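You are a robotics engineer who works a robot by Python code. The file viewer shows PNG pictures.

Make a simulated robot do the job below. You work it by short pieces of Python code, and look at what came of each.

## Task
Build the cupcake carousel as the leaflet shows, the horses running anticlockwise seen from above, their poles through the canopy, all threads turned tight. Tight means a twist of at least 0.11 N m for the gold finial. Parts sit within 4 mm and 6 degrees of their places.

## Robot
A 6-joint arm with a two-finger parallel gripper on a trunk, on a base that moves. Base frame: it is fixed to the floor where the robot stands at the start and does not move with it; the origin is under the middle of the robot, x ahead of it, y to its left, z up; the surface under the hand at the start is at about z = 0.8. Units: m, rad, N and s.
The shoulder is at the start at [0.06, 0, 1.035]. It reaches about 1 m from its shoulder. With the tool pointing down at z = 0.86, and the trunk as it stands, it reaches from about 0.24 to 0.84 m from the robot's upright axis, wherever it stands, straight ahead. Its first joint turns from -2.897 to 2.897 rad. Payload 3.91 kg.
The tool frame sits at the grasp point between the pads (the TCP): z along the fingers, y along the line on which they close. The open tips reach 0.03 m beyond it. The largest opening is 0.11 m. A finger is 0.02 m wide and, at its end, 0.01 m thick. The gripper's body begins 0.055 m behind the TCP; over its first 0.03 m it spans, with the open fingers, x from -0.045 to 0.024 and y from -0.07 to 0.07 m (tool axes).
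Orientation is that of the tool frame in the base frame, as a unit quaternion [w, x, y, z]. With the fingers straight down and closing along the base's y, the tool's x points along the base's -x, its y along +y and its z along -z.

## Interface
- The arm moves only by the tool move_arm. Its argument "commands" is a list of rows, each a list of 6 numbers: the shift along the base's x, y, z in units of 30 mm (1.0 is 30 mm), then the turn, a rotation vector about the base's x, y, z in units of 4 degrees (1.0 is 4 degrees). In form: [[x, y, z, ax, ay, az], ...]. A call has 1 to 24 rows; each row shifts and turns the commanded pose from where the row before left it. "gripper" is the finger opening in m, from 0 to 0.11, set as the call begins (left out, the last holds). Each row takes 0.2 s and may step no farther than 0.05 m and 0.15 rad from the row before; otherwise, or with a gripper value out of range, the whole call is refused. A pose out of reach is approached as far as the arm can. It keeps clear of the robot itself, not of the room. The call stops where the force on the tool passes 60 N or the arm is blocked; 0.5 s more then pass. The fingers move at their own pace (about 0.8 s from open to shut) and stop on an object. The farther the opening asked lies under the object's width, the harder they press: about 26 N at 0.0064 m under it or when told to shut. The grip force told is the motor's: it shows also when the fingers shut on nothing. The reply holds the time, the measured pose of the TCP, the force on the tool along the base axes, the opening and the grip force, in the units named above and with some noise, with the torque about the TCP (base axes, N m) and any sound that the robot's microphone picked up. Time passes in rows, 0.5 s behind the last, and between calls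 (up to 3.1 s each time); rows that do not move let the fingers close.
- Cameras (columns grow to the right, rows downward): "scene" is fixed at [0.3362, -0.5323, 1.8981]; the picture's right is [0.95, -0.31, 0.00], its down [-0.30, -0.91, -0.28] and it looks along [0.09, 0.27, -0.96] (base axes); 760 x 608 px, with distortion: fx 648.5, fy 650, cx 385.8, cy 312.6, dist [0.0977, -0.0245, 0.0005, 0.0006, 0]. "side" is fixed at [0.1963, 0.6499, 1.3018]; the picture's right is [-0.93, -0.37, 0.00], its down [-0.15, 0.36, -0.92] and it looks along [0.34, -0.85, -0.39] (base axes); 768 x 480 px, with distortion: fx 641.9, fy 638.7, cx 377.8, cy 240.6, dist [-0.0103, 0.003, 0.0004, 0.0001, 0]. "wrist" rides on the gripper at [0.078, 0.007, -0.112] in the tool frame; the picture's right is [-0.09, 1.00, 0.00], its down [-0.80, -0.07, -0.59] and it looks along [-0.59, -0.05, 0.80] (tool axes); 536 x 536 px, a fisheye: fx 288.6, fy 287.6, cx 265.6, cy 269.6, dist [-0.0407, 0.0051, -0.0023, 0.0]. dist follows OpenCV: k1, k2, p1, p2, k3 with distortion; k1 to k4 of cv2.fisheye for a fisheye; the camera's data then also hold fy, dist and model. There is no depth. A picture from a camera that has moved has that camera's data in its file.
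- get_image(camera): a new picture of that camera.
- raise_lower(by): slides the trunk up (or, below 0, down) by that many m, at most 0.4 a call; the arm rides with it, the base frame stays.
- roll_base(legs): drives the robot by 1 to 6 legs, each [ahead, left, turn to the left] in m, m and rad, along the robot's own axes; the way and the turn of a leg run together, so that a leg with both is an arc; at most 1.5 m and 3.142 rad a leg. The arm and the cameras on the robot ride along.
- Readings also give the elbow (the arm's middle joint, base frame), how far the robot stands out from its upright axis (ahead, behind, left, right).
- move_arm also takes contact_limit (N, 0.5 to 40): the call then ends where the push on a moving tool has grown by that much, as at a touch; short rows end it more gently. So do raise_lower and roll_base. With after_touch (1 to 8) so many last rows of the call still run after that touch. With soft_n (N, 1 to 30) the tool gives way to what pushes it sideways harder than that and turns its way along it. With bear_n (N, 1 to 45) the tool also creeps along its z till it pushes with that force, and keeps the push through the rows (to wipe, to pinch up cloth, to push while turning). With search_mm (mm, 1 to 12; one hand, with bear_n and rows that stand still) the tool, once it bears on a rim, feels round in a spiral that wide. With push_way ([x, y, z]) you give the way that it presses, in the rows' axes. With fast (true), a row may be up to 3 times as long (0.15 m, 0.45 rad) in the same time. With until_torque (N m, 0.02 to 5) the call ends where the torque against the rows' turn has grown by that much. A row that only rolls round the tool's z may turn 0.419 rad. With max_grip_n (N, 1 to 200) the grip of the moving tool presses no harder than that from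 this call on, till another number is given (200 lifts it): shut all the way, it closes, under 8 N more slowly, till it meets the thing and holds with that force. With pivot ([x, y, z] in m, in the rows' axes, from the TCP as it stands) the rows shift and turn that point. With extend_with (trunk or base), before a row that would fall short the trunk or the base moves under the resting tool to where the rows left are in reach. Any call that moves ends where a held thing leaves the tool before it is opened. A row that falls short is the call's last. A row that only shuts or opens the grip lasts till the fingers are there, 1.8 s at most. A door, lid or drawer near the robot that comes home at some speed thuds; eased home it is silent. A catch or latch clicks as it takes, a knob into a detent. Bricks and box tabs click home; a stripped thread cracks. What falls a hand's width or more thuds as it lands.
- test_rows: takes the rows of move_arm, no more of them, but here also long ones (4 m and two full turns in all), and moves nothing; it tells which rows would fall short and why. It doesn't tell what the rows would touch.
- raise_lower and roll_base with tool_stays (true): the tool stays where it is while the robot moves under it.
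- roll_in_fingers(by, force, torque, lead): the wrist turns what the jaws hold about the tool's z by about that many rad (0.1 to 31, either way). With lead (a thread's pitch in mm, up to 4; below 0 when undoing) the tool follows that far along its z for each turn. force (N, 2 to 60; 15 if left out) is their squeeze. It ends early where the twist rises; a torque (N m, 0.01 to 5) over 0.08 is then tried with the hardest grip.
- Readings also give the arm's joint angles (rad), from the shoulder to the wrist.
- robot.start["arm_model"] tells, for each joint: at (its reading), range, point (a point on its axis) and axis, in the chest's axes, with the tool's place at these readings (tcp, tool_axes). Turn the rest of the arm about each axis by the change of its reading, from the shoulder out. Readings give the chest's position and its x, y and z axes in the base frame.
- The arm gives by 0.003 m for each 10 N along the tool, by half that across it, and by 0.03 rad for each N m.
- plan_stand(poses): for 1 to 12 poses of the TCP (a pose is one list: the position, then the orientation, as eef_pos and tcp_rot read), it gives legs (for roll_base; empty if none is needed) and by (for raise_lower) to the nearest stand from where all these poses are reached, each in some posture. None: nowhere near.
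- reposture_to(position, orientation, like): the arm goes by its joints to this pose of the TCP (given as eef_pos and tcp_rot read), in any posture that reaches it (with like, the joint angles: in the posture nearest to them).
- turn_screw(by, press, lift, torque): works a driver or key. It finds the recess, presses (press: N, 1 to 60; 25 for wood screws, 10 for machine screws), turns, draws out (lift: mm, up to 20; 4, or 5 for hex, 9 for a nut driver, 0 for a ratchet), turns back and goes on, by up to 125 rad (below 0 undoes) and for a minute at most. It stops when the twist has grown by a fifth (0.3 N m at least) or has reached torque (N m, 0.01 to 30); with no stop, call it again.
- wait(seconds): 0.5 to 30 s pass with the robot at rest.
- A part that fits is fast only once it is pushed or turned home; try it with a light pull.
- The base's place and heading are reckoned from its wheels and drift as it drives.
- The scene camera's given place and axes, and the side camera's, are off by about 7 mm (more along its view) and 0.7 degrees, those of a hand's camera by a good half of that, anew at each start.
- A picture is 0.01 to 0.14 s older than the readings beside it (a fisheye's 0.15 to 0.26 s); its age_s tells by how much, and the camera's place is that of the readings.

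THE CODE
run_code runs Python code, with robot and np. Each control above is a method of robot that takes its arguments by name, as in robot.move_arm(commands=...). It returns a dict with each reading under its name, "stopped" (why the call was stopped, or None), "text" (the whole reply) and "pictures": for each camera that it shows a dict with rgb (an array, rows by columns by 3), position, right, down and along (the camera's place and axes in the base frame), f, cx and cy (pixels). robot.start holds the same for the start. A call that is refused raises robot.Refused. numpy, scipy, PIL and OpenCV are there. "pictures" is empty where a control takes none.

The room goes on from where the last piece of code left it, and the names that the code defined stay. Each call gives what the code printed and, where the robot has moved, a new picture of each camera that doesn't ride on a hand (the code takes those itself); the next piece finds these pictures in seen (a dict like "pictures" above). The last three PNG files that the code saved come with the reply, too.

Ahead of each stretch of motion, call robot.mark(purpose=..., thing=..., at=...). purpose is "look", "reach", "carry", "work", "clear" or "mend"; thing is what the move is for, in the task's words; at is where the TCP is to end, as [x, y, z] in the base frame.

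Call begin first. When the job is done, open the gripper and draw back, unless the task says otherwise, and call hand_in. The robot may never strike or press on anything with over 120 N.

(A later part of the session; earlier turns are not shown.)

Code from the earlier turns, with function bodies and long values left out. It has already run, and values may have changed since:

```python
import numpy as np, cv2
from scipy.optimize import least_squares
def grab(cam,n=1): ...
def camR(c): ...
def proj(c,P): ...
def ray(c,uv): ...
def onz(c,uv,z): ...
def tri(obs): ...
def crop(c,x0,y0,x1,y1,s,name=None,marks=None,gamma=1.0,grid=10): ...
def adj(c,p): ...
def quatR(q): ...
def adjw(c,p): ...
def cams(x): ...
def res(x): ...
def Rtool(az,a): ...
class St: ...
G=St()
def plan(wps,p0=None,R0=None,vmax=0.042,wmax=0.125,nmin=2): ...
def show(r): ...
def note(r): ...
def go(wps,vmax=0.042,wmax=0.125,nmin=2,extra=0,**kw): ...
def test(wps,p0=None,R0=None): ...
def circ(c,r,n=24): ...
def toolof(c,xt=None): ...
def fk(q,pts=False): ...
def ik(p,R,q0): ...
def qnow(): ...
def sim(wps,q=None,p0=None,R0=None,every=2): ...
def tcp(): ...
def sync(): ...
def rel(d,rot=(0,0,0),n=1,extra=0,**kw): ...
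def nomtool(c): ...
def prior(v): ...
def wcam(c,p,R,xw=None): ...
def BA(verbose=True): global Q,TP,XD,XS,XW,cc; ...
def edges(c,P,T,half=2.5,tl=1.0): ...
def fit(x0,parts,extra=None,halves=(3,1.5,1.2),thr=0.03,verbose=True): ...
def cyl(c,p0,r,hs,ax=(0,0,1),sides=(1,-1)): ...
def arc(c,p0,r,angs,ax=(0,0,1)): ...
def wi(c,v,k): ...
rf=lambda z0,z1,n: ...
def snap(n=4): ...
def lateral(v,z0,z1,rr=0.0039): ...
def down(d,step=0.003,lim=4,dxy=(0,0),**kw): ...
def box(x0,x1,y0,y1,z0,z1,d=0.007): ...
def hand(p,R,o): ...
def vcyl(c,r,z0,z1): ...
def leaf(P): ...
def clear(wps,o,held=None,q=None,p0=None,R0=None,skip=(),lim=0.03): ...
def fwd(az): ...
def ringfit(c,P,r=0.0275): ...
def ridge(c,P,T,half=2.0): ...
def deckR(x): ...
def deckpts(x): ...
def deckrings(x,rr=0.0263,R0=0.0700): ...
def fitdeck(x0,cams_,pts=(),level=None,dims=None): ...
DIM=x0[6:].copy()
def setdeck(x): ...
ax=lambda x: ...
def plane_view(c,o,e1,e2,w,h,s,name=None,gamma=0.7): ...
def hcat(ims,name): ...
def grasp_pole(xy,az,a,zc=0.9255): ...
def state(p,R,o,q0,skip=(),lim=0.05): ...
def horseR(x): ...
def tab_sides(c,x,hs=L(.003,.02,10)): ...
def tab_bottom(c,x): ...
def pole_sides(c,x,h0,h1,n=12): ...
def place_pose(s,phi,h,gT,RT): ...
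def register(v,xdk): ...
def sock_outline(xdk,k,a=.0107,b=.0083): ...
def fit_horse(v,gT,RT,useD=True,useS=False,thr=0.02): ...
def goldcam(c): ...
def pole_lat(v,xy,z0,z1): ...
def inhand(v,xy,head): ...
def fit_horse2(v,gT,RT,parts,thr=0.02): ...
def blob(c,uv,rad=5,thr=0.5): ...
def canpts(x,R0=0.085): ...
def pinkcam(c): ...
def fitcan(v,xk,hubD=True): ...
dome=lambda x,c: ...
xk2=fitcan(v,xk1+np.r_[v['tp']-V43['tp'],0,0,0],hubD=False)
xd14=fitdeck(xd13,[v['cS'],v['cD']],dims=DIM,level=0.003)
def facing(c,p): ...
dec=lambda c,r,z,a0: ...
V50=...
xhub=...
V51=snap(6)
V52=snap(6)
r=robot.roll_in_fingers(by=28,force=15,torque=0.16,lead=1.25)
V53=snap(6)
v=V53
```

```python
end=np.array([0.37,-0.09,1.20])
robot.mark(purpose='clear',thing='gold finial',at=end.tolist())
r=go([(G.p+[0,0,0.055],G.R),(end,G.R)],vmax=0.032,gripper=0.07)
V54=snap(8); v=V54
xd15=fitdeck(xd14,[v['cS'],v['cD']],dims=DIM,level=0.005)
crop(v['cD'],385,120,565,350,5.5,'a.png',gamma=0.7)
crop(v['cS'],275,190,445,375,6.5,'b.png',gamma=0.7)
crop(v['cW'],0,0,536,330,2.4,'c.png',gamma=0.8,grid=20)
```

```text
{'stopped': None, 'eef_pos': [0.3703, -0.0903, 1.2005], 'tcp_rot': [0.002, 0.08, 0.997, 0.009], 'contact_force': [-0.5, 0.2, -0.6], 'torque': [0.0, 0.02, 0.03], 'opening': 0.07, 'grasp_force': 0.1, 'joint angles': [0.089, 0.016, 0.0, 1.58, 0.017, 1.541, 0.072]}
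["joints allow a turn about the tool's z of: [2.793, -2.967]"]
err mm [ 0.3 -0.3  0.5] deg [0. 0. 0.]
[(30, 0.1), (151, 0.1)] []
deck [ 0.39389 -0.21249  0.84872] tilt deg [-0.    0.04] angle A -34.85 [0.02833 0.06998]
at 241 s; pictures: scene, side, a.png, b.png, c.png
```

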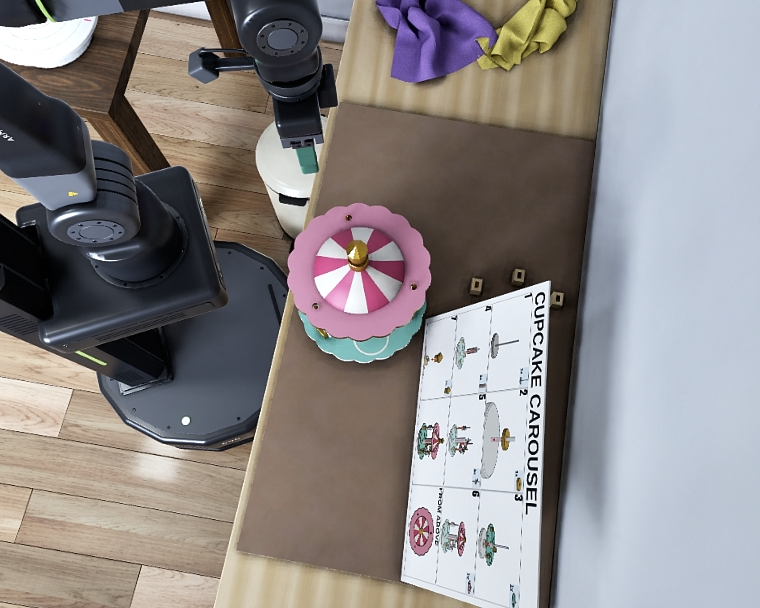

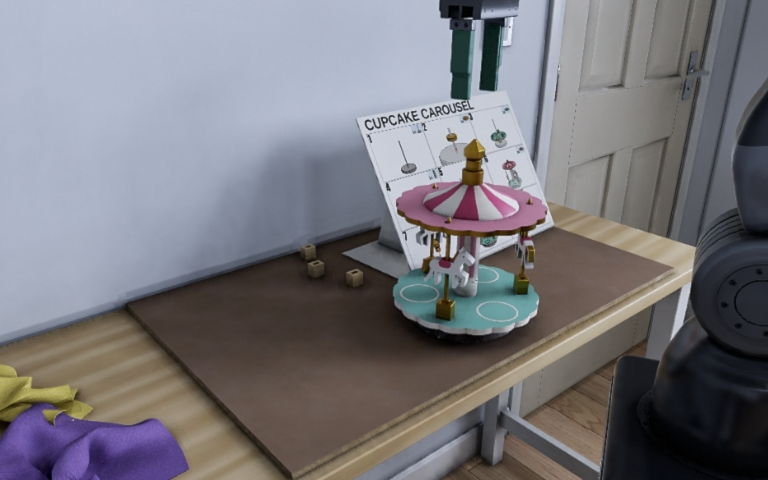

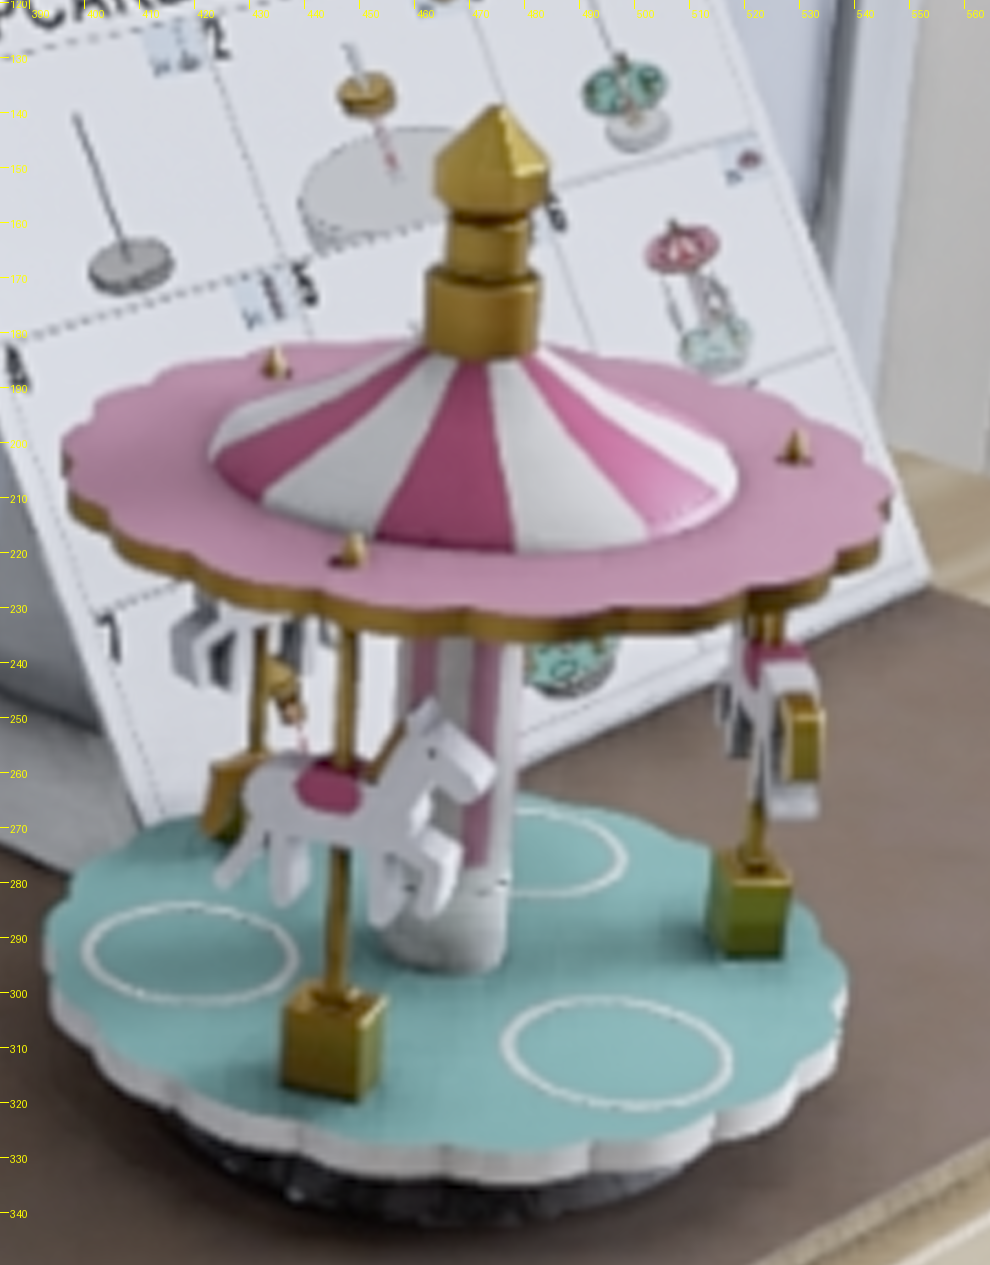

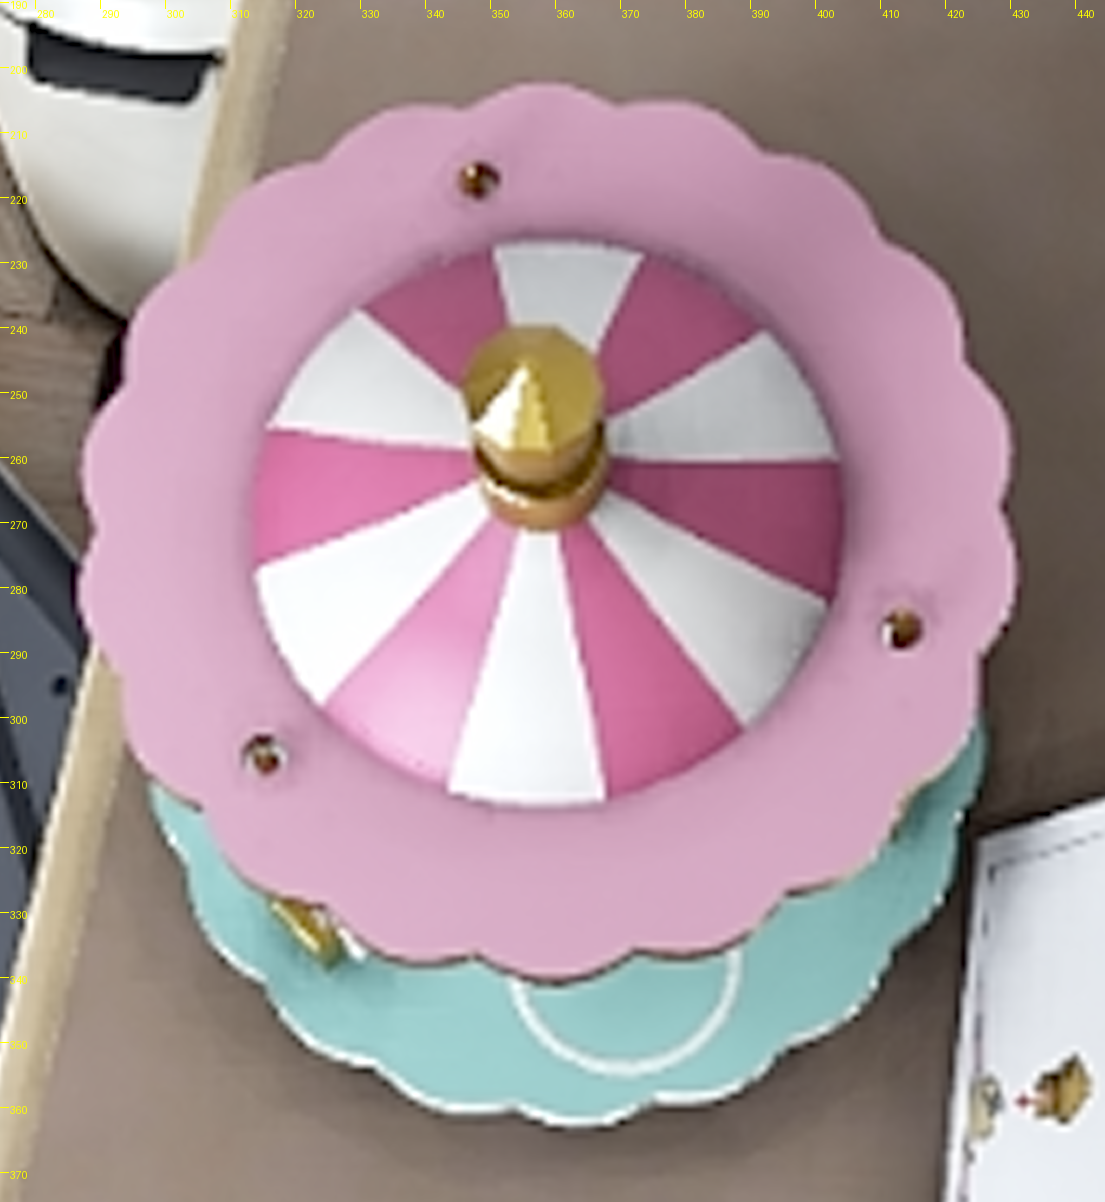

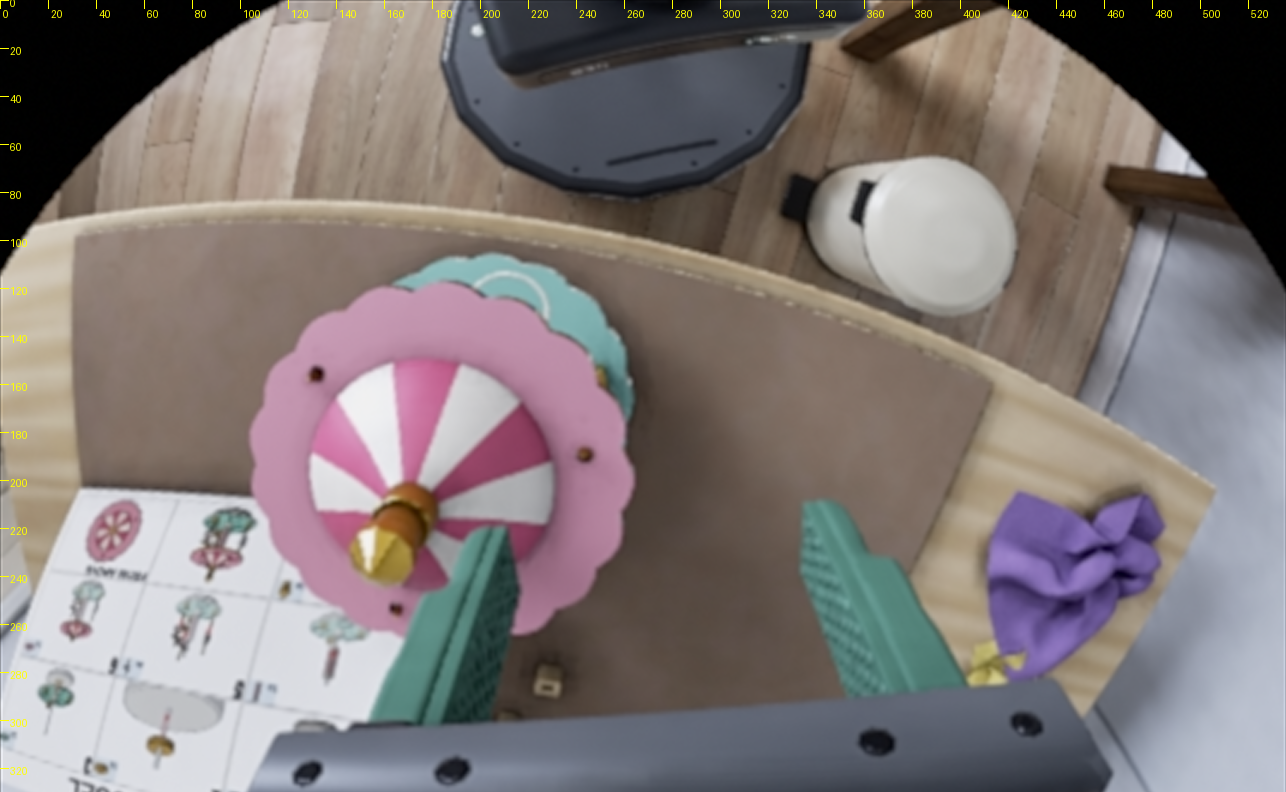

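```python
ob=[(v['cD'],0,(447.6,221.2)),(v['cD'],1,(529.4,203.2)),(v['cD'],2,(435.2,187.7)),(v['cS'],0,(348.2,217.5)),(v['cS'],1,(315.3,305.7)),(v['cS'],2,(413.3,286.5))]
s=least_squares(lambda x:np.concatenate([(proj(c,canpts(x)[i])[0]-uv)/0.4 for c,i,uv in ob]),xk2,x_scale=0.001); print('canopy',s.x[:3].round(4),np.degrees(s.x[3:]).round(2),'deck socket angle',round(np.degrees(xd15[5])+120,2))
tip,e=tri([(v['cS'],(355.7,245.0)),(v['cD'],(475.0,138.4))]); print('finial tip',tip.round(4),'bottom',round(tip[2]-0.0435,4),'hub top',round(xhub[2],4))
```

```text
canopy [ 0.3948 -0.2121  0.9923] [4.200e-01 5.000e-02 8.366e+01] deck socket angle 85.15
finial tip [ 0.3942 -0.2112  1.0875] bottom 1.044 hub top 1.0425
at 241 s; pictures: none, as the robot has not moved
```

Request:
hand_in()

```text
Handed in.
```

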